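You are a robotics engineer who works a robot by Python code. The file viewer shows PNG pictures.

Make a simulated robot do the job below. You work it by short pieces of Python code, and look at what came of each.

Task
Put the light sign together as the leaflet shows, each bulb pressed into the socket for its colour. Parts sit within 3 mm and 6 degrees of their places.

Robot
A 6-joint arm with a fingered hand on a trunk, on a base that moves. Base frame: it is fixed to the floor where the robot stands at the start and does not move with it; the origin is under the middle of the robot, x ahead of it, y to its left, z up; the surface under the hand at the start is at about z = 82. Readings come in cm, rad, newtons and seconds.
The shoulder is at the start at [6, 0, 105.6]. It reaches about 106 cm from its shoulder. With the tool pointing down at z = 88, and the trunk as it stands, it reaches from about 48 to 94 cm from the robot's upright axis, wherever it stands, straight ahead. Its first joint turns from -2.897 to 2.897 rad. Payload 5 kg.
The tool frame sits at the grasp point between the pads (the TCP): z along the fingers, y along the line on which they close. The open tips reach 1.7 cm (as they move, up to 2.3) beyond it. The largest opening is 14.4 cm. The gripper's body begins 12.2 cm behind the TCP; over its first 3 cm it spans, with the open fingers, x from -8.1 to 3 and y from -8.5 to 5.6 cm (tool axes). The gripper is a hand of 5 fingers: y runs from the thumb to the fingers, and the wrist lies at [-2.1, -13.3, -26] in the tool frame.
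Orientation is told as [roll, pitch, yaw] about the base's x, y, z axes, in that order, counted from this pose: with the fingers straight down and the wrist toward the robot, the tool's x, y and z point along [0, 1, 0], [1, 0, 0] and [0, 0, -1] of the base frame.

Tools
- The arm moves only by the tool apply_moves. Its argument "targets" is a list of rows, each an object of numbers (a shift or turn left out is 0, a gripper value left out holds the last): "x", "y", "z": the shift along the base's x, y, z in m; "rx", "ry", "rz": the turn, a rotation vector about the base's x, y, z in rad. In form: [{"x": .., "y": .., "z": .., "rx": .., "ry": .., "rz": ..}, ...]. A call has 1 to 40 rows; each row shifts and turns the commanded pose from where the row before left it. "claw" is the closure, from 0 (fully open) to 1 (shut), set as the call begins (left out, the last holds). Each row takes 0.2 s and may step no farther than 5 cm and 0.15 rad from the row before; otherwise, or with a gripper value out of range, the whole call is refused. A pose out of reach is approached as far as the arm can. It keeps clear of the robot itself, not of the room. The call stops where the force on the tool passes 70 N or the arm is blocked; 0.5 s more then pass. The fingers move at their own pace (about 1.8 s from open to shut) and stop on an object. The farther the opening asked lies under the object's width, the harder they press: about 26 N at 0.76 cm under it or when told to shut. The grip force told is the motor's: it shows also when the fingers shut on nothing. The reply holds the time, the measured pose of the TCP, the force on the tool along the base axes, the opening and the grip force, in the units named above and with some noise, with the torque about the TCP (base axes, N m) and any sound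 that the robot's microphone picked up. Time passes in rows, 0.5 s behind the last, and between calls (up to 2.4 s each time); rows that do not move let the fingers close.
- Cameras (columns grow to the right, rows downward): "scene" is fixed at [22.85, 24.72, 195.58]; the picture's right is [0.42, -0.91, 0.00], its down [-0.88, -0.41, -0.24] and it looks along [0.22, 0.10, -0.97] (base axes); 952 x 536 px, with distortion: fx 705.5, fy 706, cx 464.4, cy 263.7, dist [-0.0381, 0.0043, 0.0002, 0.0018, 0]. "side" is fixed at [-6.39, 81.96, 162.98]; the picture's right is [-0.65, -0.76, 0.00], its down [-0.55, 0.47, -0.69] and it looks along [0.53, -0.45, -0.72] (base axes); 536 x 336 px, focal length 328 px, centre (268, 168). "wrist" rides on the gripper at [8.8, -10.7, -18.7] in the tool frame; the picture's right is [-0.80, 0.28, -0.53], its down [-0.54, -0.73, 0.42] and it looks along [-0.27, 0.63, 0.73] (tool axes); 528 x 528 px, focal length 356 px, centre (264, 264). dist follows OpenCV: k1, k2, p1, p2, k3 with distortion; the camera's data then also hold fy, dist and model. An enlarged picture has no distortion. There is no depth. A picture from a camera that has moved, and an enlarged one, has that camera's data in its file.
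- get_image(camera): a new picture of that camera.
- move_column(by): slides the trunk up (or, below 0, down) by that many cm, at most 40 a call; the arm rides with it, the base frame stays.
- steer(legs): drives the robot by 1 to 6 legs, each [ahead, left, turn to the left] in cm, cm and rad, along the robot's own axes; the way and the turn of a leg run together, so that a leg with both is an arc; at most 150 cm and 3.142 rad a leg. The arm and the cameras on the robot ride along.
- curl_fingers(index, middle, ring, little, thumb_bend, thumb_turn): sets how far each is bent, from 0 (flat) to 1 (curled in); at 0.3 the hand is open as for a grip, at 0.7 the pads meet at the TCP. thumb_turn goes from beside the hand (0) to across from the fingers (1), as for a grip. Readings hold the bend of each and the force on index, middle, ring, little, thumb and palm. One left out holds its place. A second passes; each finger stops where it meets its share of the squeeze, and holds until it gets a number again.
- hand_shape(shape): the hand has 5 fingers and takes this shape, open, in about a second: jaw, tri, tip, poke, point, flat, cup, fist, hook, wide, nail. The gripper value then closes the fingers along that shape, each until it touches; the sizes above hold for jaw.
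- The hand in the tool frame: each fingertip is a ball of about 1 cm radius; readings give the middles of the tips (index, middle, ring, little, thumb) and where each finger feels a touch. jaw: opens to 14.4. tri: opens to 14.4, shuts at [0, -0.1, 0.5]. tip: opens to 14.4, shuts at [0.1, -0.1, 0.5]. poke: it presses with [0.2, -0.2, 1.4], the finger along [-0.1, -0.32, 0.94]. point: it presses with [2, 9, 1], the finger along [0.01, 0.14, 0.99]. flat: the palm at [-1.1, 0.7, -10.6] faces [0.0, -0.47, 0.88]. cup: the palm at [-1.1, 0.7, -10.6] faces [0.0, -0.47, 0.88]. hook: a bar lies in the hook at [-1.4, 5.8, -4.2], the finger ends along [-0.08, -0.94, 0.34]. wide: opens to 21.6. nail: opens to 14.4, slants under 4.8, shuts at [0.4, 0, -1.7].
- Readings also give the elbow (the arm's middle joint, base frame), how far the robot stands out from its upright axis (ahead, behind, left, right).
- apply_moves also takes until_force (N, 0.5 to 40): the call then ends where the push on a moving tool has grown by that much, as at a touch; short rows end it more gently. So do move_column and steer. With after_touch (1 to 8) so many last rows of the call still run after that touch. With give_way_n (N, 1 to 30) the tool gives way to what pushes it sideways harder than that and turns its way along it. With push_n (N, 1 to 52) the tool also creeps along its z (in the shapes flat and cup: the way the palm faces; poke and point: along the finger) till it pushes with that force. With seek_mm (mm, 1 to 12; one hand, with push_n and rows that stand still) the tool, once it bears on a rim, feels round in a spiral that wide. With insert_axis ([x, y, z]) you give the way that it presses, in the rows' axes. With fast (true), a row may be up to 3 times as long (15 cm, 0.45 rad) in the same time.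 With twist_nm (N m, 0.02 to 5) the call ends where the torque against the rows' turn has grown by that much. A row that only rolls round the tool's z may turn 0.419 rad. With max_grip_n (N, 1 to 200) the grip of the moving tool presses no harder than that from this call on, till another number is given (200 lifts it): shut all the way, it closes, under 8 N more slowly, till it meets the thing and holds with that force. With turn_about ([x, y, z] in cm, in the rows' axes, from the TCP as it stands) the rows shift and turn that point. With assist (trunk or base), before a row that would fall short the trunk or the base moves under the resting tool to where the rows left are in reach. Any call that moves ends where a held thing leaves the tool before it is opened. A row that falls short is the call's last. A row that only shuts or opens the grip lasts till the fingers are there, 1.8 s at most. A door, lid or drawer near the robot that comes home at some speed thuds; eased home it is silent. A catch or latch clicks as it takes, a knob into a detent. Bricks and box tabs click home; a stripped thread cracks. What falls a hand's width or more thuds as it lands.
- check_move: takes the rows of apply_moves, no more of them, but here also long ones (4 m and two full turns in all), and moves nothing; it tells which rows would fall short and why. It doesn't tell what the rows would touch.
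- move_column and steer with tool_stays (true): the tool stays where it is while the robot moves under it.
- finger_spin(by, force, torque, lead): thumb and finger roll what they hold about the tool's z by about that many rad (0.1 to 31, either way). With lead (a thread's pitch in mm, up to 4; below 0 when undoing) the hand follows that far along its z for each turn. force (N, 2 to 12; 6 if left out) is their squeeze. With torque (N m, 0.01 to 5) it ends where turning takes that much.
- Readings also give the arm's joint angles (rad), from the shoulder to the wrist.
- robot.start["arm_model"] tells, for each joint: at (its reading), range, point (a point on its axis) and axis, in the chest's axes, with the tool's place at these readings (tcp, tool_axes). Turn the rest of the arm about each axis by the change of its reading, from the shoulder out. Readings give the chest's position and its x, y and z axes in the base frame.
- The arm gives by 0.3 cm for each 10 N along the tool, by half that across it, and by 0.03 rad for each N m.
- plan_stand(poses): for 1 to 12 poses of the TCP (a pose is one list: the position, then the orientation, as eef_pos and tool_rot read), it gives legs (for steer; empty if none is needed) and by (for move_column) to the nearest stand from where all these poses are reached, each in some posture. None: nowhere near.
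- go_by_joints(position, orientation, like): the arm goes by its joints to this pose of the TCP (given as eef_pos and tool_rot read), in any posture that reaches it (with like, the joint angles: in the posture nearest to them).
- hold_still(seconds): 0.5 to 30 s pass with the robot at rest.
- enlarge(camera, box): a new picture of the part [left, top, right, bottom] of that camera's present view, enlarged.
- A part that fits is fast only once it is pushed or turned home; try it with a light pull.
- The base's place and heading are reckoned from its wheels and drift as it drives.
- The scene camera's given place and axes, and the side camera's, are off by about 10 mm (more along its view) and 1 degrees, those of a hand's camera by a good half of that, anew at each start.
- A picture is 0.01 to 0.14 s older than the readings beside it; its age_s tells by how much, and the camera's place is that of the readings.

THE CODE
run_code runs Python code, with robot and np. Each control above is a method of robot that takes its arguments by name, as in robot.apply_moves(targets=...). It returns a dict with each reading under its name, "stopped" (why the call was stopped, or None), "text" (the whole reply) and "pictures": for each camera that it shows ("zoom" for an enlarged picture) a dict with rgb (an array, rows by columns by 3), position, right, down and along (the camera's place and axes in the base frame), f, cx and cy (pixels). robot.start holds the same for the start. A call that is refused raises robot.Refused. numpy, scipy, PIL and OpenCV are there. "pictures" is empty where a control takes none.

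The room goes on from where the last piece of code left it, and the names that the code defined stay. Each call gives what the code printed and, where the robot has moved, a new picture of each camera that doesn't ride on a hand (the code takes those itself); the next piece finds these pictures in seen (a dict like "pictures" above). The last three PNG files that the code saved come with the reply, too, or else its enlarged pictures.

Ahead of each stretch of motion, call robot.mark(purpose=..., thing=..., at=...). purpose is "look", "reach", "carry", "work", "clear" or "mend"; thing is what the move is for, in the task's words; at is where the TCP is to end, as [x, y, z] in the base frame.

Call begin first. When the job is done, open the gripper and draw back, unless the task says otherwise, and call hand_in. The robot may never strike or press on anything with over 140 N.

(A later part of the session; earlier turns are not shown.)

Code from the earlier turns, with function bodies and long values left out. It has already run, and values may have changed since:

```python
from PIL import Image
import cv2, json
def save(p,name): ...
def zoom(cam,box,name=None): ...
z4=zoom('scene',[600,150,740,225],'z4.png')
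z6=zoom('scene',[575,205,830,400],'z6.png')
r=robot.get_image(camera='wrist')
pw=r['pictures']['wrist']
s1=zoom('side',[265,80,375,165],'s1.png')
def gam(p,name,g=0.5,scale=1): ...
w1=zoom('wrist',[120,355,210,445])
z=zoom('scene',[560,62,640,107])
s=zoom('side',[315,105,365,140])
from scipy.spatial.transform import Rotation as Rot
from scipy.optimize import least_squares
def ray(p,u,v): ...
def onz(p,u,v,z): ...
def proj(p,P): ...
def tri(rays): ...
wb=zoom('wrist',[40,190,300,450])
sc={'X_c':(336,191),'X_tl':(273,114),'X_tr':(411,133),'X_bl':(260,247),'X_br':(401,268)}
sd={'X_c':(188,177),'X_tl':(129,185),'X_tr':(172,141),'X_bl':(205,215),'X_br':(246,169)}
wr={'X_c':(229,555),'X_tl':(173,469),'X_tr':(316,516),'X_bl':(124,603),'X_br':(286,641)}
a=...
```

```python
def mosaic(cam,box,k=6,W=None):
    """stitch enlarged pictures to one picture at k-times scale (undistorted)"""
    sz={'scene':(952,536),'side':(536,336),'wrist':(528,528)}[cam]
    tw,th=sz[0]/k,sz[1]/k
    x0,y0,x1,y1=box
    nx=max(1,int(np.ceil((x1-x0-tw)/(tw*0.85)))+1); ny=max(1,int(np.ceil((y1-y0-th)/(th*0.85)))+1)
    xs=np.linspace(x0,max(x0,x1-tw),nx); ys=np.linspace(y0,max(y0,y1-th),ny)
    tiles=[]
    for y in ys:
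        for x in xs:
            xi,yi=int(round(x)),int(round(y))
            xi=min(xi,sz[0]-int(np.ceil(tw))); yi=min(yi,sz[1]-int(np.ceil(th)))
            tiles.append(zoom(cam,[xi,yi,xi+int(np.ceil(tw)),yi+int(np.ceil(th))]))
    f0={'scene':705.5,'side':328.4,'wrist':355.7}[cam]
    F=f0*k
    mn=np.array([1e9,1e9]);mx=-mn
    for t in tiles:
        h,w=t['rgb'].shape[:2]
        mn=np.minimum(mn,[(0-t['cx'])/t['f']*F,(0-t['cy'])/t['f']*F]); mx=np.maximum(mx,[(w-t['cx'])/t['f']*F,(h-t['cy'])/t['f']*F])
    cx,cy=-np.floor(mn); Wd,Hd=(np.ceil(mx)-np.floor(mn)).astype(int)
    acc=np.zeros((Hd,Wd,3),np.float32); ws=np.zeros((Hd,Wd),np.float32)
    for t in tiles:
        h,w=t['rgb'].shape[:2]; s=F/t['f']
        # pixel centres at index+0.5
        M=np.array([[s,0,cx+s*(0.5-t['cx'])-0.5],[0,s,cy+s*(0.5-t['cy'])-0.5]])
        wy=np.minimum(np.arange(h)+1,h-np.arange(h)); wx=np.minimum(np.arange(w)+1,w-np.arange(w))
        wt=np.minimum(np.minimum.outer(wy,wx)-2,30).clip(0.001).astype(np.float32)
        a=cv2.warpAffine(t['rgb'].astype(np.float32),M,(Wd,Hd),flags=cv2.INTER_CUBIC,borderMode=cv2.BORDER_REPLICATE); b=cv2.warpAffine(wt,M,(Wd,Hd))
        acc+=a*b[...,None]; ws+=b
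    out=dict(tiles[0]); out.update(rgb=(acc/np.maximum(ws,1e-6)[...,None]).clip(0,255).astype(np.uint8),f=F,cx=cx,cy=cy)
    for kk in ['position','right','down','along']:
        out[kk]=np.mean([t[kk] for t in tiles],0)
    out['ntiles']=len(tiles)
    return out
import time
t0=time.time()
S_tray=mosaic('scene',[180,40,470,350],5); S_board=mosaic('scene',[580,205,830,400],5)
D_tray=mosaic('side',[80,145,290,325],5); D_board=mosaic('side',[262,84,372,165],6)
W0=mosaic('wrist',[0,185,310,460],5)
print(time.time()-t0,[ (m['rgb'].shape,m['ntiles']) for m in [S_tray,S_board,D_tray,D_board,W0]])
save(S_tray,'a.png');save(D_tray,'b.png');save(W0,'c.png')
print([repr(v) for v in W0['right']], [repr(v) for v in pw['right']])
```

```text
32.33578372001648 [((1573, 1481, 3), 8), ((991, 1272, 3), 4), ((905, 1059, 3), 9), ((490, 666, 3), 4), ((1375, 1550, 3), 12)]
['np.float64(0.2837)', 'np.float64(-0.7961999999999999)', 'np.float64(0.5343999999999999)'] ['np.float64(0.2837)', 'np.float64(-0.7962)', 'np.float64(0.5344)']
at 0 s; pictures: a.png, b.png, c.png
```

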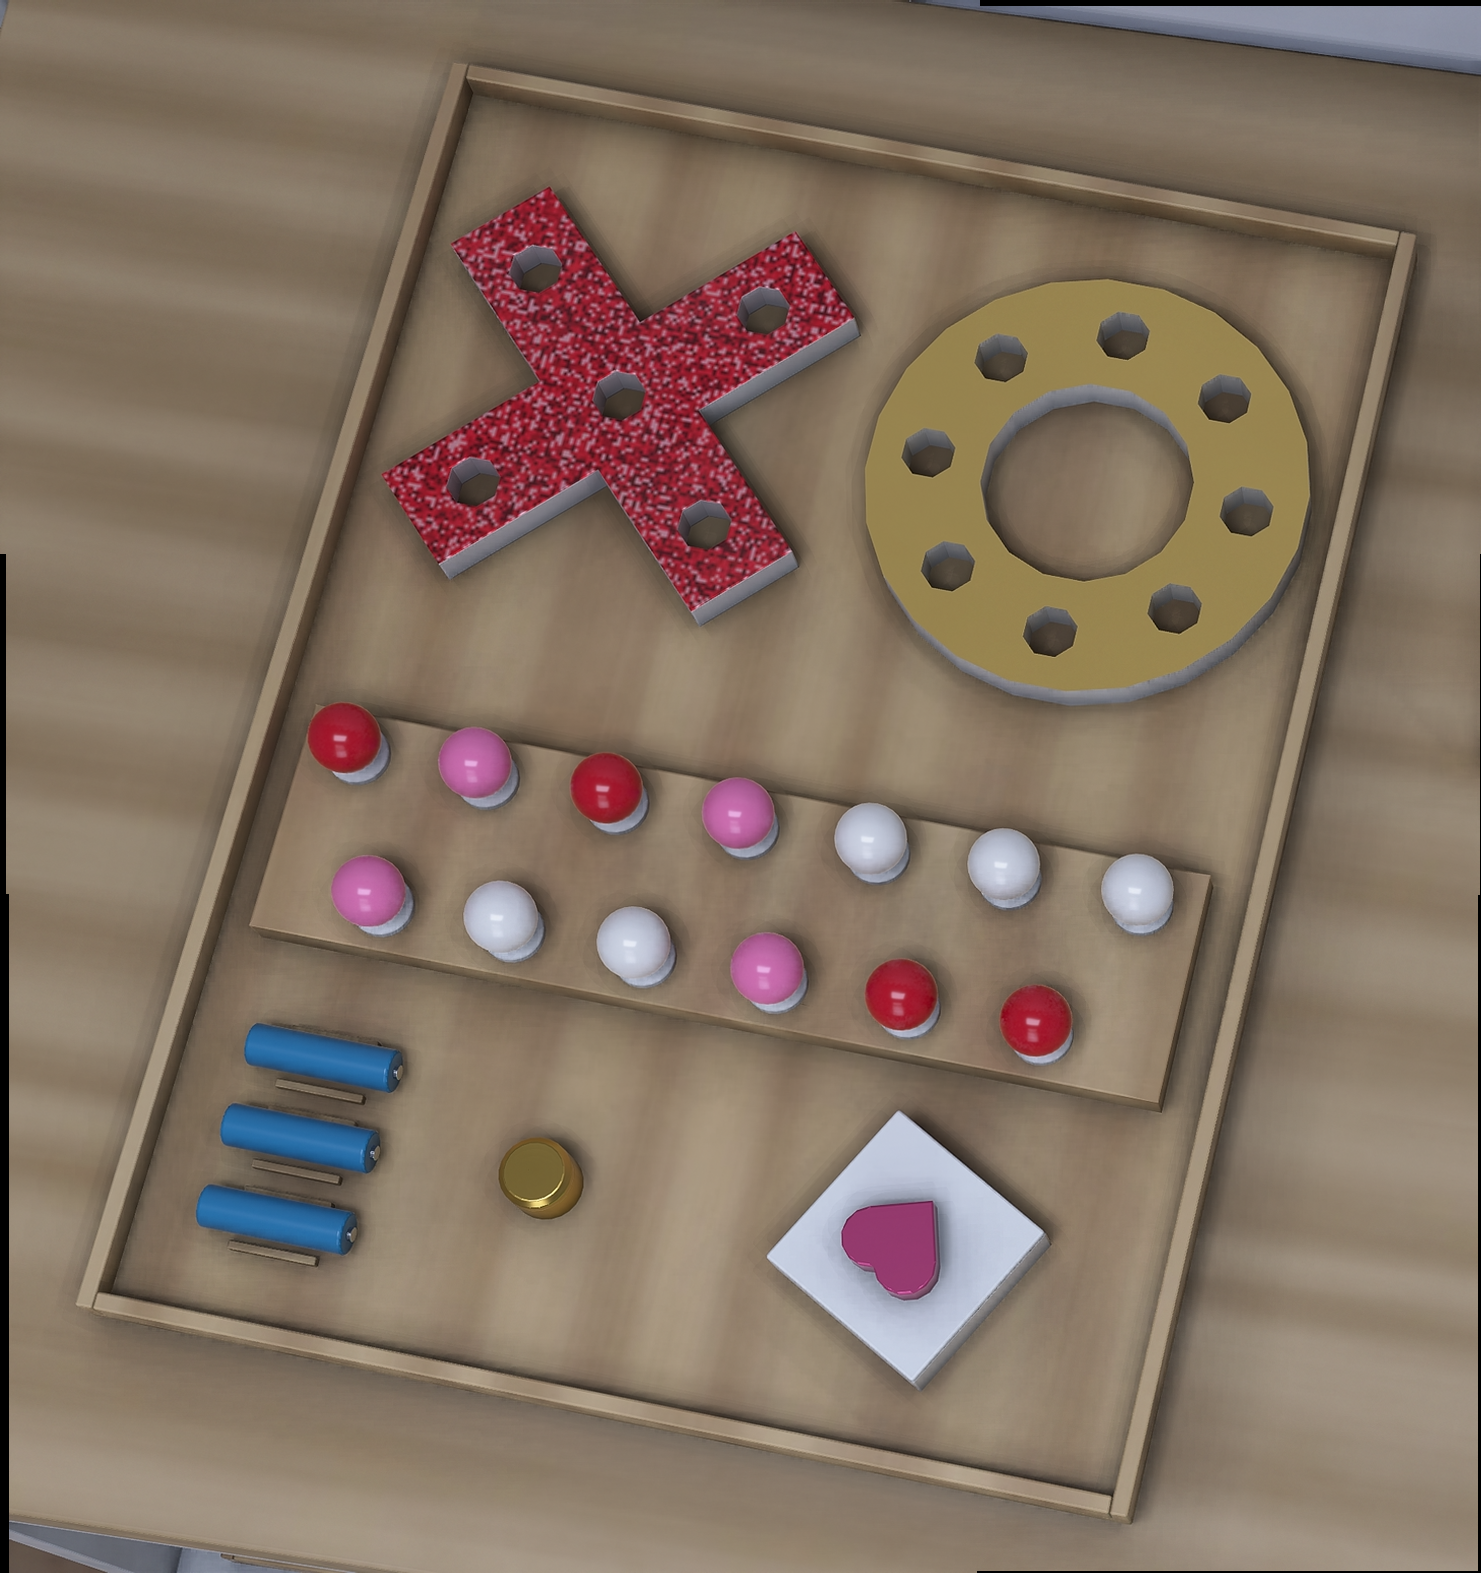

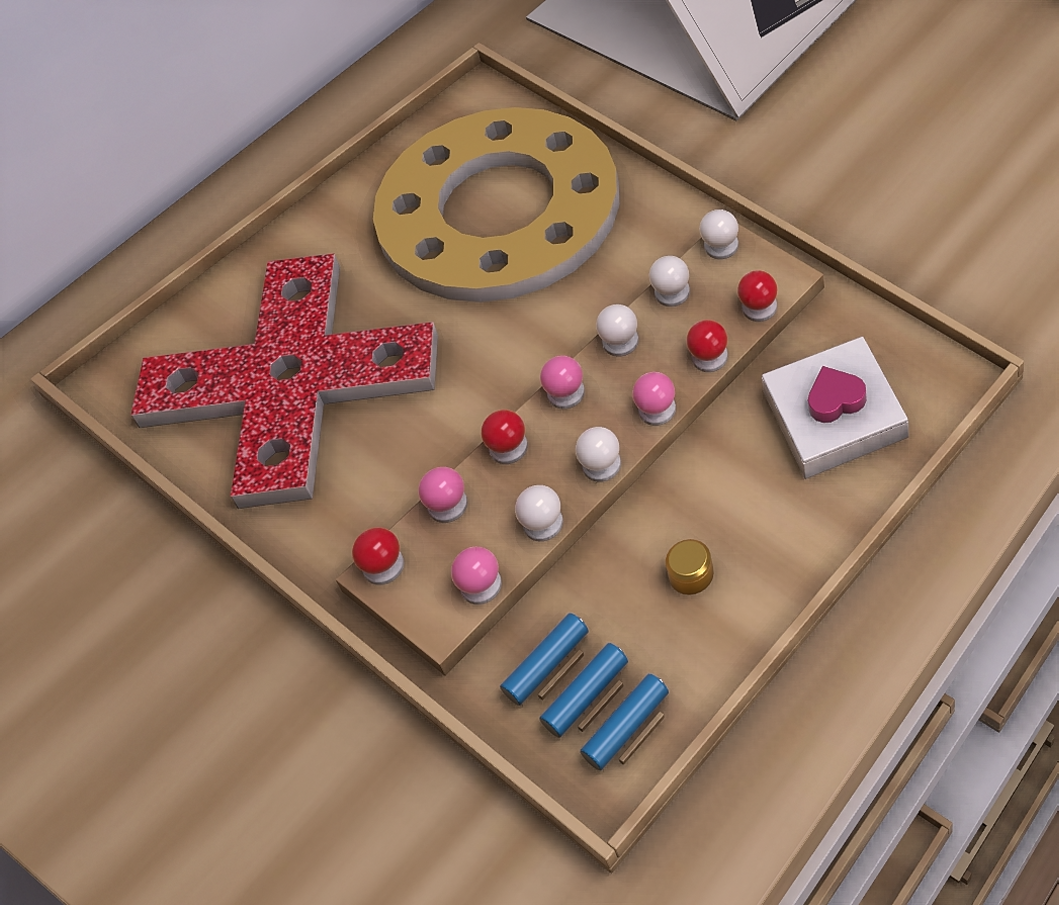

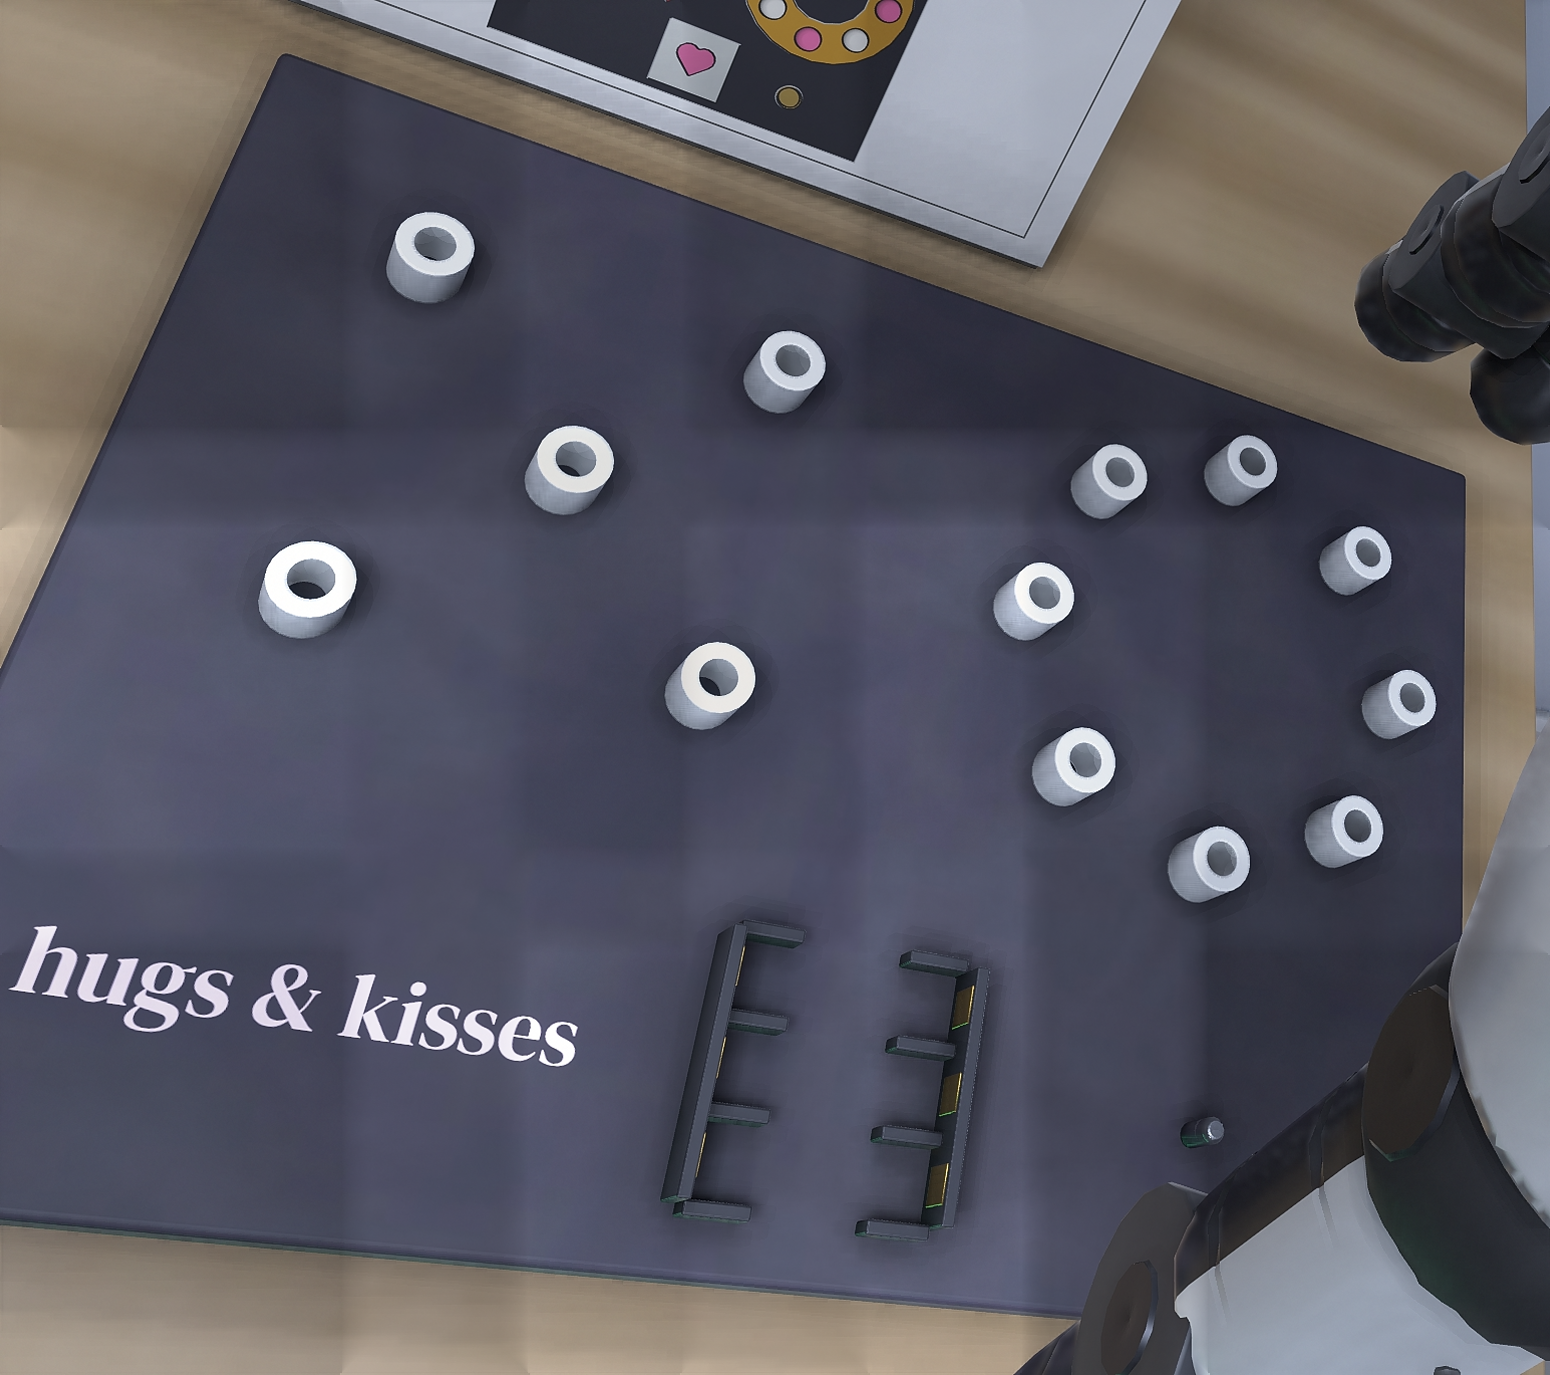

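```python
gam(S_board,'a.png',0.8); gam(D_board,'b.png',0.7,2)
```

```text
at 0 s; pictures: a.png, b.png
```

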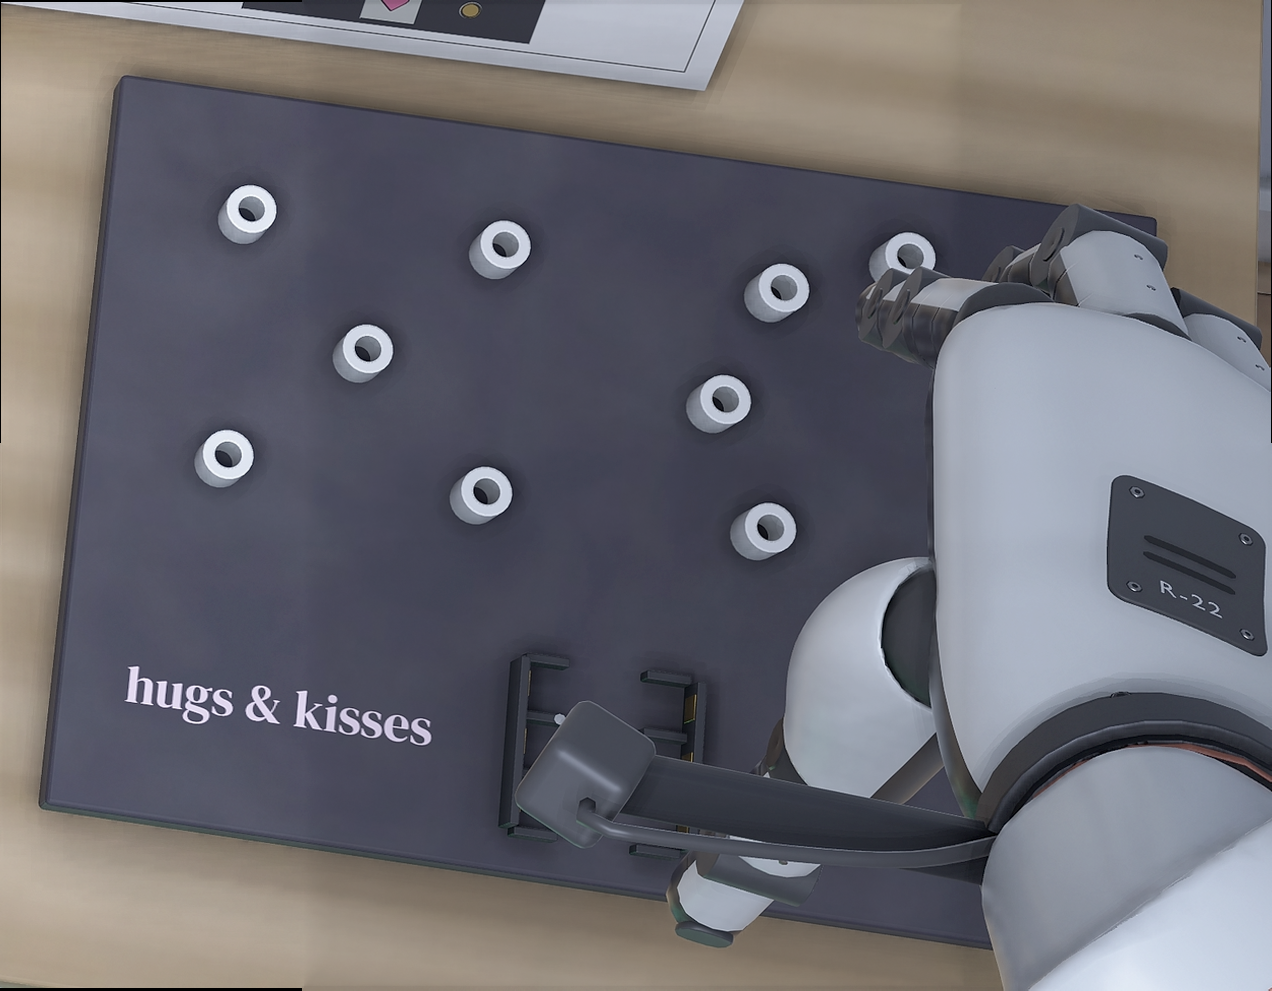

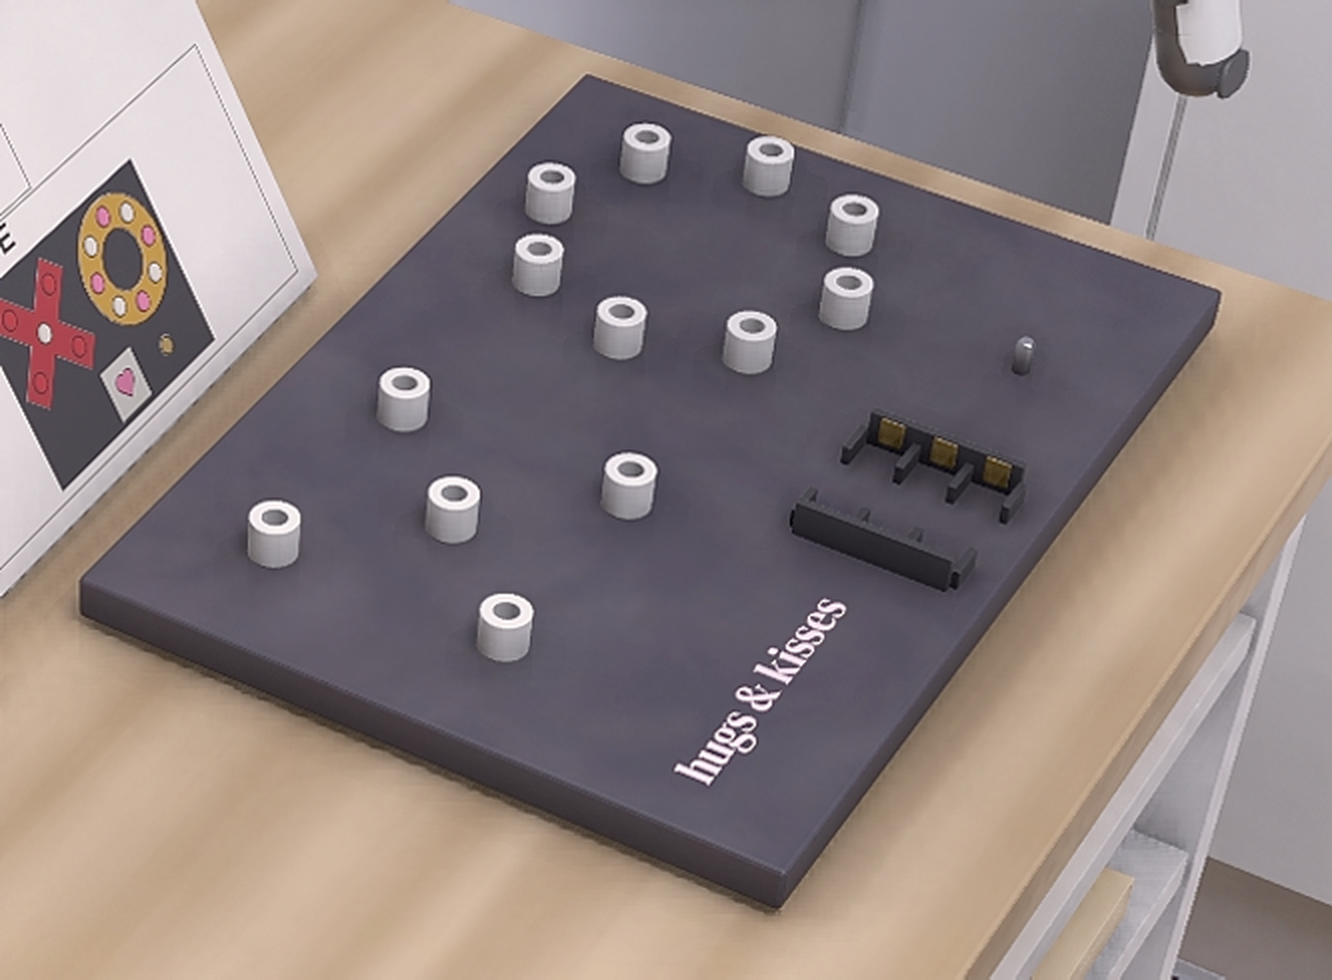

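```python
from scipy import ndimage as ndi
def samp(img,xy):
    # xy in continuous coordinates (pixel centre = index+0.5)
    xy=np.asarray(xy,float)
    if img.ndim==2: return ndi.map_coordinates(img,[xy[...,1]-0.5,xy[...,0]-0.5],order=1,mode='nearest')
    return np.stack([ndi.map_coordinates(img[...,c],[xy[...,1]-0.5,xy[...,0]-0.5],order=1,mode='nearest') for c in range(3)],-1)
def blur(p,s=0.8):
    key='_b%.1f'%s
    if key not in p: p[key]=cv2.GaussianBlur(p['rgb'].astype(np.float32),(0,0),s)
    return p[key]
def edge_along(p,pts,nrm,w,sign=0,s=0.8):
    """search the strongest edge within +-w px along nrm; returns offsets and strength"""
    img=blur(p,s)
    t=np.arange(-w-1,w+1.01,0.25)
    v=samp(img,pts[:,None,:]+t[None,:,None]*nrm[:,None,:])
    g=(v[:,4:]-v[:,:-4]); tt=t[2:-2]
    if sign==0: m=np.linalg.norm(g,axis=-1)
    else: m=sign*g.sum(-1)/1.73
    i=np.argmax(m,1); off=np.zeros(len(pts)); st=m[np.arange(len(pts)),i]
    for k in range(len(pts)):
        a=max(0,i[k]-4);b=min(len(tt),i[k]+5)
        ww=np.clip(m[k,a:b]-0.5*st[k],0,None)
        off[k]=(ww*tt[a:b]).sum()/max(ww.sum(),1e-9)
    return off,st
class Cam:
    pass
def circ3(c,r,n=72,R=None):
    a=np.linspace(0,2*np.pi,n,endpoint=False)
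    e=np.stack([np.cos(a),np.sin(a),0*a],1)
    if R is not None: e=e@R.T
    return np.array(c)+r*e
def sph3(p,c,r,n=72):
    d=np.array(c)-p['position'];L=np.linalg.norm(d);d=d/L
    e1=np.cross(d,[0.3,0.5,0.1]);e1/=np.linalg.norm(e1);e2=np.cross(d,e1)
    a=np.linspace(0,2*np.pi,n,endpoint=False)
    return p['position']+d*(L-r*r/L)+r*np.sqrt(1-r*r/L/L)*(np.outer(np.cos(a),e1)+np.outer(np.sin(a),e2))
def fit_round(p,uv,z,r,kind='circ',sign=0,w=4,fixr=False,its=3,minst=6,arc=None,dbg=False):
    """fit horizontal circle (or sphere) of about radius r at height z near pixel uv. returns pixel of centre, r, rms, n"""
    c=onz(p,uv[0],uv[1],z); x=np.array([c[0],c[1],r])
    def curve(x):
        c=[x[0],x[1],z]; rr=r if fixr else x[2]
        return proj(p,circ3(c,rr) if kind=='circ' else sph3(p,c,rr))
    for it in range(its):
        q=curve(x); tg=np.roll(q,-1,0)-np.roll(q,1,0); n=np.stack([tg[:,1],-tg[:,0]],1); n/=np.linalg.norm(n,axis=1)[:,None]
        if ((q-q.mean(0))*n).sum()<0: n=-n
        off,st=edge_along(p,q,n,max(1.5,w/(1+it)),sign)
        h,wd=p['rgb'].shape[:2]
        ok=(st>minst)&(q[:,0]>3)&(q[:,1]>3)&(q[:,0]<wd-3)&(q[:,1]<h-3)
        if arc is not None:
            an=np.degrees(np.arctan2(n[:,1],n[:,0])); ok&=((an-arc[0])%360)<((arc[1]-arc[0])%360)
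        if ok.sum()<8: return None
        e=q+off[:,None]*n
        f=lambda x:np.r_[(((curve(x)-e)*n).sum(1))[ok],(x[2]-r)*1e-3]
        s=least_squares(f,x,loss='cauchy',f_scale=0.4); x=s.x
    res=np.abs(s.fun[:-1]); 
    return proj(p,[x[0],x[1],z]),(r if fixr else x[2]),np.median(res),int((res<0.7).sum())
OBS={}  # view -> (pic, {name:uv})
PIC={'S_tray':S_tray,'S_board':S_board,'D_tray':D_tray,'D_board':D_board,'W0':W0}
CAMOF={'S_tray':'scene','S_board':'scene','D_tray':'side','D_board':'side','W0':'wrist'}
for k in PIC: OBS[k]={}
init={'W0':dict(sXtl=(435,243),sXtr=(793,360),sXc=(576,458),sXbl=(311,578),sXbr=(719,675),sOa=(1119,472),sOb=(1253,462),sOc=(1367,553),sOd=(1412,697),sOe=(1357,824),sOf=(1221,859),sOg=(1085,759),sOh=(1044,592)),
 'S_board':dict(sXtl=(251,209),sXtr=(505,246),sXc=(367,349),sXbl=(228,455),sXbr=(486,491),sOa=(783,288),sOg=(770,527),sOh=(725,400)),
 'D_board':{k:(v[0]/2,v[1]/2) for k,v in dict(sXtl=(275,517),sXtr=(405,383),sXc=(454,493),sXbl=(507,611),sXbr=(631,469),sOa=(540,249),sOb=(551,177),sOc=(647,137),sOd=(771,150),sOe=(855,209),sOf=(847,282),sOg=(752,327),sOh=(621,311)).items()}}
for vw,d in init.items():
    for k,uv in d.items():
        a=fit_round(PIC[vw],uv,85,0.41,sign=1,w=3); b=fit_round(PIC[vw],a[0],85,0.81,sign=-1,w=3)
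        print(vw,k,a[0],'%.3f %.2f %d'%a[1:],b[0],'%.3f %.2f %d'%b[1:]); OBS[vw][k]=a[0]
```

```text
W0 sXtl [435.351 243.873] 0.432 0.06 72 [435.345 243.87 ] 0.814 0.13 72
W0 sXtr [793.143 360.665] 0.432 0.05 72 [793.086 360.657] 0.814 0.11 72
W0 sXc [576.061 459.001] 0.429 0.05 72 [575.949 459.065] 0.814 0.16 70
W0 sXbl [311.327 578.948] 0.429 0.06 72 [311.255 579.021] 0.810 0.15 72
W0 sXbr [718.789 677.289] 0.427 0.06 72 [718.64 677.33] 0.812 0.11 72
W0 sOa [1120.1    472.278] 0.430 0.05 72 [1120.042  472.265] 0.816 0.14 72
W0 sOb [1252.652  461.628] 0.430 0.05 72 [1252.574  461.664] 0.816 0.14 72
W0 sOc [1368.217  552.869] 0.427 0.05 72 [1368.195  552.898] 0.815 0.14 72
W0 sOd [1412.398  697.798] 0.428 0.05 72 [1412.287  697.788] 0.813 0.14 71
W0 sOe [1357.751  826.034] 0.428 0.06 72 [1357.693  826.056] 0.810 0.16 71
W0 sOf [1221.976  858.789] 0.428 0.05 72 [1221.896  858.741] 0.809 0.13 71
W0 sOg [1085.591  759.993] 0.428 0.05 72 [1085.467  759.969] 0.811 0.13 72
W0 sOh [1044.755  592.874] 0.429 0.05 72 [1044.546  592.906] 0.816 0.16 72
S_board sXtl [251.614 209.013] 0.427 0.04 72 [251.557 209.069] 0.802 0.06 72
S_board sXtr [505.625 244.611] 0.427 0.05 72 [505.558 244.654] 0.802 0.05 72
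S_board sXc [367.979 348.853] 0.428 0.04 72 [367.888 348.896] 0.802 0.07 72
S_board sXbl [228.25  454.572] 0.426 0.06 72 [228.188 454.598] 0.800 0.06 72
S_board sXbr [486.759 491.539] 0.428 0.04 72 [486.681 491.589] 0.803 0.05 72
S_board sOa [784.029 287.913] 0.429 0.06 72 [783.962 287.942] 0.806 0.06 72
S_board sOg [770.592 527.802] 0.427 0.05 72 [770.51 527.79] 0.803 0.09 72
S_board sOh [725.64  399.575] 0.428 0.05 72 [725.56  399.617] 0.804 0.06 72
D_board sXtl [137.477 258.789] 0.413 0.05 72 [137.508 258.822] 0.813 0.08 72
D_board sXtr [202.434 191.558] 0.409 0.04 72 [202.484 191.577] 0.815 0.07 72
D_board sXc [227.122 246.693] 0.411 0.04 72 [227.139 246.736] 0.815 0.08 72
D_board sXbl [253.363 305.488] 0.413 0.04 72 [253.351 305.537] 0.814 0.07 72
D_board sXbr [315.531 234.771] 0.411 0.03 72 [315.555 234.808] 0.815 0.08 72
D_board sOa [269.855 124.419] 0.407 0.05 72 [269.801 124.436] 0.820 0.10 72
D_board sOb [276.139  88.549] 0.407 0.03 72 [276.012  88.62 ] 0.820 0.09 72
D_board sOc [323.738  68.638] 0.408 0.05 72 [323.706  68.661] 0.818 0.11 72
D_board sOd [385.545  75.093] 0.404 0.04 72 [385.443  75.174] 0.815 0.07 70
D_board sOe [427.488 104.601] 0.405 0.04 72 [427.565 104.672] 0.819 0.10 71
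D_board sOf [424.617 141.202] 0.409 0.05 72 [424.594 141.2  ] 0.820 0.11 72
D_board sOg [376.088 162.975] 0.410 0.05 72 [376.058 163.027] 0.815 0.08 72
D_board sOh [311.002 155.798] 0.410 0.04 72 [311.012 155.84 ] 0.817 0.08 72
at 0 s; pictures: none, as the robot has not moved
```

```python
bS=dict(b0=(345,738),b1=(475,763),b2=(607,788),b3=(739,814),b4=(871,839),b5=(1004,864),b6=(1137,890),b7=(369,891),b8=(501,917),b9=(634,943),b10=(767,969),b11=(901,995),b12=(1036,1021))
bD=dict(b0=(376,550),b1=(442,489),b2=(503,431),b3=(561,377),b4=(617,325),b5=(669,275),b6=(719,229),b7=(475,570),b8=(538,508),b9=(597,449),b10=(654,393),b11=(707,340),b12=(757,290))
COL=dict(b0='r',b1='p',b2='r',b3='p',b4='w',b5='w',b6='w',b7='p',b8='w',b9='w',b10='p',b11='r',b12='r')
for vw,d in [('S_tray',bS),('D_tray',bD)]:
    for k,uv in d.items():
        a=fit_round(PIC[vw],uv,86,1.2,kind='sph',w=4,arc=(120,350))
        print(vw,k,a[0],'%.3f %.2f %d'%a[1:]); OBS[vw][k]=a[0]
def fit_poly(p,corners,w=3,closed=True,skip=()):
    """refine polygon corners by line fits"""
    c=np.array(corners,float); n=len(c)
    for it in range(2):
        L=[]
        for i in range(n):
            a,b=c[i],c[(i+1)%n]; d=b-a; ln=np.linalg.norm(d); d/=ln; nr=np.array([d[1],-d[0]])
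            t=np.linspace(0.1,0.9,30)*ln; q=a+t[:,None]*d
            off,st=edge_along(p,q,np.tile(nr,(30,1)),w if it==0 else 1.5)
            s=least_squares(lambda x:x[0]+x[1]*t/ln-off,[0,0],loss='cauchy',f_scale=0.3).x
            L.append((a+s[0]*nr,b+(s[0]+s[1])*nr))
        for i in range(n):
            (a,b),(e,f)=L[i-1],L[i]
            t=np.linalg.solve(np.stack([b-a,e-f],1),e-a); c[i]=a+t[0]*(b-a)
    return c
XS=[(450,243),(549,187),(640,322),(796,232),(857,319),(700,410),(794,550),(693,610),(598,471),(442,563),(382,476),(539,382)]
XD=[(131,414),(142,358),(255,343),(267,261),(335,253),(326,336),(434,322),(430,376),(317,391),(308,485),(232,496),(244,402)]
CS=[(898,1111),(1046,1233),(915,1382),(767,1256)]
CD=[(762,375),(863,337),(908,422),(804,461)]
for vw,X,C in [('S_tray',XS,CS),('D_tray',XD,CD)]:
    x=fit_poly(PIC[vw],X,2); c=fit_poly(PIC[vw],C,2); print(x-np.array(X),c-np.array(C))
    for i in range(12): OBS[vw]['X%d'%i]=x[i]
    for i in range(4): OBS[vw]['C%d'%i]=c[i]
oS=[(1123,335),(1224,398),(1247,511),(1174,608),(1050,631),(948,566),(928,452),(1001,357)]
oD=[(436,155),(498,130),(559,141),(585,183),(559,233),(494,261),(429,248),(406,203)]
for vw,O in [('S_tray',oS),('D_tray',oD)]:
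    for i,uv in enumerate(O):
        a=fit_round(PIC[vw],uv,84,0.88,sign=1,w=3); print(vw,i,a[0],'%.3f %.2f %d'%a[1:]); OBS[vw]['O%d'%i]=a[0]
for k in OBS['S_tray']:
    print(k,*tri([ray(S_tray,*OBS['S_tray'][k]),ray(D_tray,*OBS['D_tray'][k])]))
```

```text
S_tray b0 [344.245 737.955] 1.140 0.16 40
S_tray b1 [475.233 762.979] 1.174 0.06 46
S_tray b2 [607.023 788.092] 1.151 0.30 39
S_tray b3 [738.414 813.44 ] 1.176 0.07 46
S_tray b4 [870.882 838.856] 1.172 0.08 45
S_tray b5 [1003.916  864.37 ] 1.172 0.08 44
S_tray b6 [1137.595  890.113] 1.175 0.08 44
S_tray b7 [368.966 891.29 ] 1.173 0.19 46
S_tray b8 [500.933 916.82 ] 1.170 0.06 46
S_tray b9 [633.892 942.639] 1.171 0.08 46
S_tray b10 [767.292 968.558] 1.175 0.08 46
S_tray b11 [900.789 994.449] 1.132 0.08 44
S_tray b12 [1035.557 1020.687] 1.130 0.14 41
D_tray b0 [376.052 550.538] 1.138 0.17 45
D_tray b1 [441.477 489.151] 1.166 0.17 44
D_tray b2 [503.121 431.688] 1.155 0.13 45
D_tray b3 [561.757 376.754] 1.176 0.16 41
D_tray b4 [616.754 324.631] 1.167 0.09 37
D_tray b5 [669.224 275.702] 1.178 0.11 43
D_tray b6 [719.077 229.047] 1.188 0.11 43
D_tray b7 [474.86  570.368] 1.178 0.13 44
D_tray b8 [537.901 507.837] 1.175 0.06 46
D_tray b9 [597.419 448.8  ] 1.174 0.05 46
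D_tray b10 [653.651 393.043] 1.175 0.12 40
D_tray b11 [707.156 340.144] 1.126 0.22 45
D_tray b12 [757.576 290.178] 1.138 0.13 45
[[ 0.845  0.94 ]
 [-0.466  0.348]
 [ 0.268  0.195]
 [-0.532 -0.863]
 [-2.659 -1.616]
 [-2.115 -0.294]
 [-2.352  0.601]
 [-1.771  1.324]
 [-0.056 -1.92 ]
 [-3.637  0.746]
 [-0.701 -1.693]
 [ 1.419 -0.979]] [[ 0.861 -1.252]
 [-1.481 -0.876]
 [-3.141 -0.446]
 [-1.423  0.789]]
[[ 1.397  0.062]
 [ 0.714 -0.279]
 [-0.454  2.075]
 [ 0.879  0.771]
 [-0.971  0.659]
 [-2.073 -0.087]
 [-1.151  0.191]
 [-0.827  0.633]
 [ 0.089 -0.521]
 [-2.424  0.476]
 [ 1.649 -1.18 ]
 [ 1.005 -2.032]] [[-0.212 -0.176]
 [ 0.007 -0.779]
 [ 0.288 -2.517]
 [-0.203  0.296]]
S_tray 0 [1123.17   335.911] 0.875 0.39 53
S_tray 1 [1224.557  398.749] 0.878 0.37 51
S_tray 2 [1246.676  511.63 ] 0.877 0.38 54
S_tray 3 [1174.715  608.667] 0.877 0.37 54
S_tray 4 [1050.193  631.646] 0.876 0.40 52
S_tray 5 [948.015 566.32 ] 0.875 0.39 54
S_tray 6 [928.458 452.785] 0.875 0.39 54
S_tray 7 [1001.272  358.125] 0.872 0.35 52
D_tray 0 [436.372 155.317] 0.874 0.22 59
D_tray 1 [498.834 130.39 ] 0.873 0.25 68
D_tray 2 [559.269 141.481] 0.876 0.19 66
D_tray 3 [584.971 183.133] 0.880 0.18 72
D_tray 4 [559.08  233.121] 0.875 0.20 68
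D_tray 5 [493.832 261.114] 0.879 0.20 65
D_tray 6 [429.571 248.512] 0.881 0.25 68
D_tray 7 [406.79  203.685] 0.875 0.24 61
b0 [45.339 75.826 84.925] [np.float64(0.77532786624674), np.float64(0.7753278662467463)]
b1 [46.407 71.429 84.921] [np.float64(0.7722920527699093), np.float64(0.7722920527698937)]
b2 [47.49  67.043 84.864] [np.float64(0.7683852494764989), np.float64(0.7683852494764917)]
b3 [48.531 62.64  84.906] [np.float64(0.76016524556441), np.float64(0.7601652455643843)]
b4 [49.599 58.245 84.925] [np.float64(0.7692126432203849), np.float64(0.769212643220365)]
b5 [50.665 53.849 84.903] [np.float64(0.7643765086015245), np.float64(0.7643765086015524)]
b6 [51.729 49.446 84.896] [np.float64(0.7635482712634722), np.float64(0.7635482712634732)]
b7 [41.01  72.461 84.855] [np.float64(0.7640570252883975), np.float64(0.7640570252884091)]
b8 [42.067 68.068 84.881] [np.float64(0.7598624158312116), np.float64(0.7598624158312028)]
b9 [43.129 63.667 84.892] [np.float64(0.7601145538770326), np.float64(0.7601145538770633)]
b10 [44.189 59.27  84.904] [np.float64(0.7601867137460513), np.float64(0.7601867137460494)]
b11 [45.233 54.872 84.951] [np.float64(0.7505490194379154), np.float64(0.7505490194379327)]
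b12 [46.298 50.473 84.947] [np.float64(0.7539639700749167), np.float64(0.7539639700749283)]
X0 [63.284 82.218 83.378] [np.float64(0.8087008491352996), np.float64(0.8087008491353184)]
X1 [66.702 80.205 83.36 ] [np.float64(0.8547908650380286), np.float64(0.8547908650380228)]
X2 [63.514 74.843 83.174] [np.float64(0.805313056871315), np.float64(0.8053130568713278)]
X3 [68.88  71.512 83.263] [np.float64(0.8143370855147699), np.float64(0.8143370855147903)]
X4 [66.81  68.108 83.268] [np.float64(0.8192901254640947), np.float64(0.8192901254641101)]
X5 [61.408 71.426 83.238] [np.float64(0.8054670214664961), np.float64(0.805467021466522)]
X6 [58.113 66.017 83.248] [np.float64(0.792300915258091), np.float64(0.7923009152580845)]
X7 [54.687 68.092 83.273] [np.float64(0.79828736131695), np.float64(0.7982873613169627)]
X8 [57.963 73.482 83.334] [np.float64(0.816504238609684), np.float64(0.8165042386096812)]
X9 [52.567 76.782 83.304] [np.float64(0.8063209548796415), np.float64(0.8063209548796852)]
X10 [54.563 80.081 83.411] [np.float64(0.7467112463082526), np.float64(0.7467112463082515)]
X11 [60.058 76.909 83.298] [np.float64(0.8370583688447155), np.float64(0.8370583688447286)]
C0 [41.952 53.458 83.725] [np.float64(0.7545137234576638), np.float64(0.754513723457662)]
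C1 [40.29  47.271 83.736] [np.float64(0.7477753903561922), np.float64(0.7477753903562088)]
C2 [34.096 48.937 83.699] [np.float64(0.7398394337076231), np.float64(0.7398394337076102)]
C3 [35.744 55.12  83.726] [np.float64(0.7458315112691124), np.float64(0.7458315112690961)]
O0 [70.113 59.246 83.309] [np.float64(0.8092402530012421), np.float64(0.8092402530012414)]
O1 [69.455 54.989 83.306] [np.float64(0.7981512575248818), np.float64(0.7981512575249095)]
O2 [65.983 52.455 83.292] [np.float64(0.795426429868679), np.float64(0.7954264298686832)]
O3 [61.732 53.13  83.278] [np.float64(0.7901190562561123), np.float64(0.7901190562561096)]
O4 [59.188 56.616 83.274] [np.float64(0.7879906471285297), np.float64(0.7879906471285175)]
O5 [59.854 60.872 83.275] [np.float64(0.7946121979516816), np.float64(0.7946121979516554)]
O6 [63.327 63.406 83.284] [np.float64(0.8043590371521044), np.float64(0.8043590371520905)]
O7 [67.567 62.725 83.31 ] [np.float64(0.810074182384514), np.float64(0.8100741823845203)]
at 0 s; pictures: none, as the robot has not moved
```

```python
for vw in ['S_tray','D_tray']:
    for i in range(12): OBS[vw].pop('X%d'%i,None)
    for i in range(4): OBS[vw].pop('C%d'%i,None)
XhS=[(536,269),(764,310),(619,395),(472,482),(705,524)]; XhD=[(182,380),(296,289),(287,367),(274,452),(388,354)]
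for vw,O in [('S_tray',XhS),('D_tray',XhD)]:
    for nm,uv in zip(['tl','tr','c','bl','br'],O):
        a=fit_round(PIC[vw],uv,83.3,0.88,sign=0,w=2,fixr=True); print(vw,nm,a[0],'%.3f %.2f %d'%a[1:]); OBS[vw]['hX'+nm]=a[0]
R0=np.array([[0,1,0],[1,0,0],[0,0,-1.]]).T
def toolR(rot): return Rot.from_euler('xyz',rot).as_matrix()@R0
def camR(p): 
    M=np.stack([p['right'],p['down'],p['along']],1); U,_,Vt=np.linalg.svd(M); return U@Vt
# corrections are in the camera's own axes: dx (cm), dr (rad)
CAL={'scene':np.zeros(6),'side':np.zeros(6),'wrist':np.zeros(6)}
VIEWD={}
def corrected(p,cam,c=None,vd=None):
    c=CAL[cam] if c is None else c
    R=camR(p); q=dict(p)
    pos=np.array(p['position'])+R@c[:3]; R=R@Rot.from_rotvec(c[3:]).as_matrix()
    if vd is not None:
        pos=pos+vd[:3]; R=Rot.from_rotvec(vd[3:]).as_matrix()@R
    q.update(position=pos,right=R[:,0],down=R[:,1],along=R[:,2]); return q
def CP(vw): return corrected(PIC[vw],CAMOF[vw],vd=VIEWD.get(vw))
LM={}
def sig(vw,k):
    if k.startswith('hX'): return 0.8
    if k[0]=='b' and COL.get(k)=='r': return 0.8
    if k[0]=='b' or k[0]=='O': return 0.3
    return 0.2
GROUPS={'sock':lambda k:k[:2] in('sX','sO'),'bulb':lambda k:k in COL,'O':lambda k:k[0]=='O','hX':lambda k:k[:2]=='hX'}
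def BA(extra=None,vs=(0.03,0.001),verbose=True):
    names=sorted({k for v in OBS for k in OBS[v] if sum(k in OBS[u] for u in OBS)>=2})
    for k in names:
        if k not in LM: LM[k]=tri([ray(CP(v),*OBS[v][k]) for v in OBS if k in OBS[v]])[0]
    wv=[v for v in OBS if CAMOF[v]=='wrist']
    x0=np.concatenate([CAL['scene'],CAL['side'],CAL['wrist']]+[VIEWD.get(v,np.zeros(6)) for v in wv]+[LM[k] for k in names])
    ix={k:i for i,k in enumerate(names)}
    ob={v:([ix[k] for k in OBS[v] if k in ix],np.array([OBS[v][k] for k in OBS[v] if k in ix]),np.array([sig(v,k) for k in OBS[v] if k in ix])) for v in OBS}
    def un(x):
        cal={'scene':x[:6],'side':x[6:12],'wrist':x[12:18]}
        vd={v:x[18+6*i:24+6*i] for i,v in enumerate(wv)}
        return cal,vd,x[18+6*len(wv):].reshape(-1,3)
    def f(x,det=False):
        cal,vd,P=un(x); r=[];D={}
        for v in OBS:
            if not len(ob[v][0]): continue
            q=corrected(PIC[v],CAMOF[v],cal[CAMOF[v]],vd.get(v))
            e=proj(q,P[ob[v][0]])-ob[v][1]; D[v]=e; r.append((e/ob[v][2][:,None]).ravel())
        for c,s in [('scene',1),('side',1),('wrist',0.55)]:
            r.append(cal[c]/(s*np.array([0.7,0.7,1.2,0.012,0.012,0.012])))
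        for v in wv: r.append(vd[v]/np.array([vs[0]]*3+[vs[1]]*3))
        for g,t in GROUPS.items():
            z=P[[ix[k] for k in names if t(k)],2]
            if len(z): r.append((z-z.mean())/0.015)
        if extra: r.append(extra(cal,vd,{k:P[ix[k]] for k in names}))
        return D if det else np.concatenate(r)
    s=least_squares(f,x0,x_scale='jac',loss='soft_l1',f_scale=2)
    cal,vd,P=un(s.x); CAL.update(cal); VIEWD.update(vd)
    for k in names: LM[k]=P[ix[k]]
    cov=np.linalg.inv(s.jac.T@s.jac); sd=np.sqrt(np.diag(cov))
    if verbose:
        for v,e in f(s.x,True).items(): print(v,'rms px %.2f'%np.sqrt((e**2).mean()),(vd[v]*[1,1,1,1e3,1e3,1e3]) if v in vd else '')
        for i,c in enumerate(['scene','side','wrist']): print(c,CAL[c]*[1,1,1,1e3,1e3,1e3],sd[6*i:6*i+6]*[1,1,1,1e3,1e3,1e3])
        o=18+6*len(wv)
        for k in ['sXc','b3']: print(k,LM[k],sd[o+3*ix[k]:o+3*ix[k]+3])
BA()
for k in LM: print(k,LM[k])
```

```text
S_tray tl [535.657 268.611] 0.880 0.56 38
S_tray tr [763.164 310.479] 0.880 0.59 39
S_tray c [619.05  395.258] 0.880 0.75 34
S_tray bl [473.187 481.196] 0.880 0.88 32
S_tray br [704.461 524.505] 0.880 0.63 39
D_tray tl [181.928 380.222] 0.880 0.74 33
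D_tray tr [296.448 289.239] 0.880 0.47 45
D_tray c [285.705 367.431] 0.880 0.54 41
D_tray bl [273.852 452.632] 0.880 0.61 38
D_tray br [387.356 354.341] 0.880 0.58 44
S_tray rms px 0.08 
S_board rms px 0.03 
D_tray rms px 0.14 
D_board rms px 0.02 
W0 rms px 0.02 [-0.001 -0.    -0.    -0.116  0.208 -0.03 ]
scene [ 0.274 -0.551  0.183  7.782 -9.984 -3.145] [0.385 0.388 0.727 2.877 2.052 4.822]
side [-0.047 -0.096 -0.276 -2.849 -0.84  -3.306] [0.485 0.462 0.815 1.277 3.723 3.705]
wrist [ -0.084   0.164  -0.214 -13.095  -0.665  -4.931] [0.33  0.341 0.574 3.772 2.777 3.961]
sXc [60.139  9.503 85.13 ] [0.546 0.405 0.725]
b3 [48.71  63.463 85.414] [0.49  0.547 0.724]
O0 [70.269 60.168 83.784]
O1 [69.614 55.919 83.784]
O2 [66.143 53.375 83.783]
O3 [61.896 54.031 83.781]
O4 [59.353 57.498 83.781]
O5 [60.013 61.748 83.78 ]
O6 [63.481 64.291 83.78 ]
O7 [67.725 63.631 83.784]
b0 [45.5   76.627 85.415]
b1 [46.573 72.234 85.419]
b10 [44.377 60.081 85.415]
b11 [45.443 55.707 85.416]
b12 [46.513 51.321 85.415]
b2 [47.649 67.844 85.412]
b3 [48.71  63.463 85.414]
b4 [49.784 59.079 85.416]
b5 [50.852 54.697 85.412]
b6 [51.919 50.31  85.41 ]
b7 [41.165 73.233 85.408]
b8 [42.235 68.854 85.413]
b9 [43.307 64.465 85.414]
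hXbl [55.903 78.044 83.759]
hXbr [57.864 70.049 83.76 ]
hXc [60.878 75.025 83.76 ]
hXtl [63.908 80.001 83.76 ]
hXtr [65.849 72.008 83.76 ]
sOa [67.698 -1.874 85.13 ]
sOb [70.416 -5.204 85.129]
sOc [69.981 -9.477 85.128]
sOd [ 66.648 -12.189  85.129]
sOe [ 62.37  -11.751  85.129]
sOf [59.654 -8.423 85.129]
sOg [60.092 -4.153 85.127]
sOh [63.421 -1.439 85.129]
sXbl [55.02  12.259 85.128]
sXbr [57.382  4.385 85.128]
sXc [60.139  9.503 85.13 ]
sXtl [62.898 14.624 85.13 ]
sXtr [65.262  6.748 85.128]
at 0 s; pictures: none, as the robot has not moved
```

```python
def frame_from(pts_local,pts_world):
    a=np.array(pts_local,float);b=np.array(pts_world,float)[:,:2]
    am,bm=a.mean(0),b.mean(0); H=(a-am).T@(b-bm); th=np.arctan2(H[0,1]-H[1,0],H[0,0]+H[1,1])
    R=np.array([[np.cos(th),-np.sin(th)],[np.sin(th),np.cos(th)]]); return bm-R@am,th
def Rz(t): return Rot.from_euler('z',t).as_matrix()
def board_frame():
    d=(LM['sXtl']+LM['sXtr']-LM['sXbl']-LM['sXbr']); d2=(LM['sXtl']-LM['sXtr']+LM['sXbl']-LM['sXbr'])
    th=0.5*(np.arctan2(d[1],d[0])+np.arctan2(d2[1],d2[0])-np.pi/2)
    return LM['sXc'].copy(),th
Bo,Bth=board_frame(); print(Bo,np.degrees(Bth))
for k in LM:
    if k[:2] in('sX','sO'): print(k,Rz(-Bth)@(LM[k]-Bo))
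d=LM['b0']-LM['b6']; Tth=np.arctan2(d[1],d[0])-np.pi/2; To=LM['b3'].copy(); print('tray',np.degrees(Tth))
from PIL import ImageDraw
def ortho(p,o,th,z,xr,yr,ppc=100,g=0.7,grid=1.0):
    """top view; picture up = local x, picture left = local y"""
    xs=np.arange(xr[1],xr[0],-1/ppc)-0.5/ppc; ys=np.arange(yr[1],yr[0],-1/ppc)-0.5/ppc
    X,Y=np.meshgrid(xs,ys,indexing='ij'); P=np.stack([X,Y,0*X],-1)@Rz(th).T+[o[0],o[1],z]
    uv=proj(p,P).astype(np.float32)-0.5
    a=cv2.remap(p['rgb'],uv[...,0],uv[...,1],cv2.INTER_CUBIC)
    im=Image.fromarray((255*(a/255.)**g).astype(np.uint8)); 
    if grid:
        dr=ImageDraw.Draw(im)
        for x in np.arange(np.ceil(xr[0]/grid)*grid,xr[1],grid):
            v=(xr[1]-x)*ppc; dr.text((2,v-5),'%.1f'%x,fill=(255,255,0))
            for y in np.arange(np.ceil(yr[0]/grid)*grid,yr[1],grid):
                u=(yr[1]-y)*ppc; dr.line([u-3,v,u+3,v],fill=(0,255,0)); dr.line([u,v-3,u,v+3],fill=(0,255,0))
        for y in np.arange(np.ceil(yr[0]/grid)*grid,yr[1],grid): dr.text(((yr[1]-y)*ppc-10,2),'%.1f'%y,fill=(255,255,0))
    return im
w1c=corrected(w1,'wrist',vd=VIEWD['W0']); sc_=corrected(s,'side') if isinstance(s,dict) else None
ortho(w1c,Bo,Bth,83.93,(-16,-7),(-14,-4),100,0.5).save('a.png')
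ortho(CP('D_board'),Bo,Bth,83.93,(-16,-7),(-14,-4),100,0.5).save('b.png')
# leaflet from above
H=cv2.getPerspectiveTransform(np.float32([(255,177),(659,226),(577,442),(190,394)]),np.float32([(0,0),(840,0),(840,600),(0,600)]))
Image.fromarray(cv2.warpPerspective(z4['rgb'],H,(840,600))).save('c.png')
```

```text
[60.139  9.503 85.13 ] 16.70005078641354
sOa [  3.97  -13.069  -0.   ]
sOb [  5.617 -17.04   -0.   ]
sOc [  3.972 -21.008  -0.001]
sOd [  0.001 -22.648  -0.001]
sOe [ -3.971 -20.999  -0.001]
sOf [ -5.616 -17.031  -0.   ]
sOg [ -3.97  -13.066  -0.003]
sOh [ -0.001 -11.424  -0.   ]
sXbl [-4.112  4.11  -0.002]
sXbr [-4.112 -4.11  -0.001]
sXc [0. 0. 0.]
sXtl [4.114 4.111 0.   ]
sXtr [ 4.115 -4.111 -0.002]
tray 13.70676168233384
at 0 s; pictures: a.png, b.png, c.png
```

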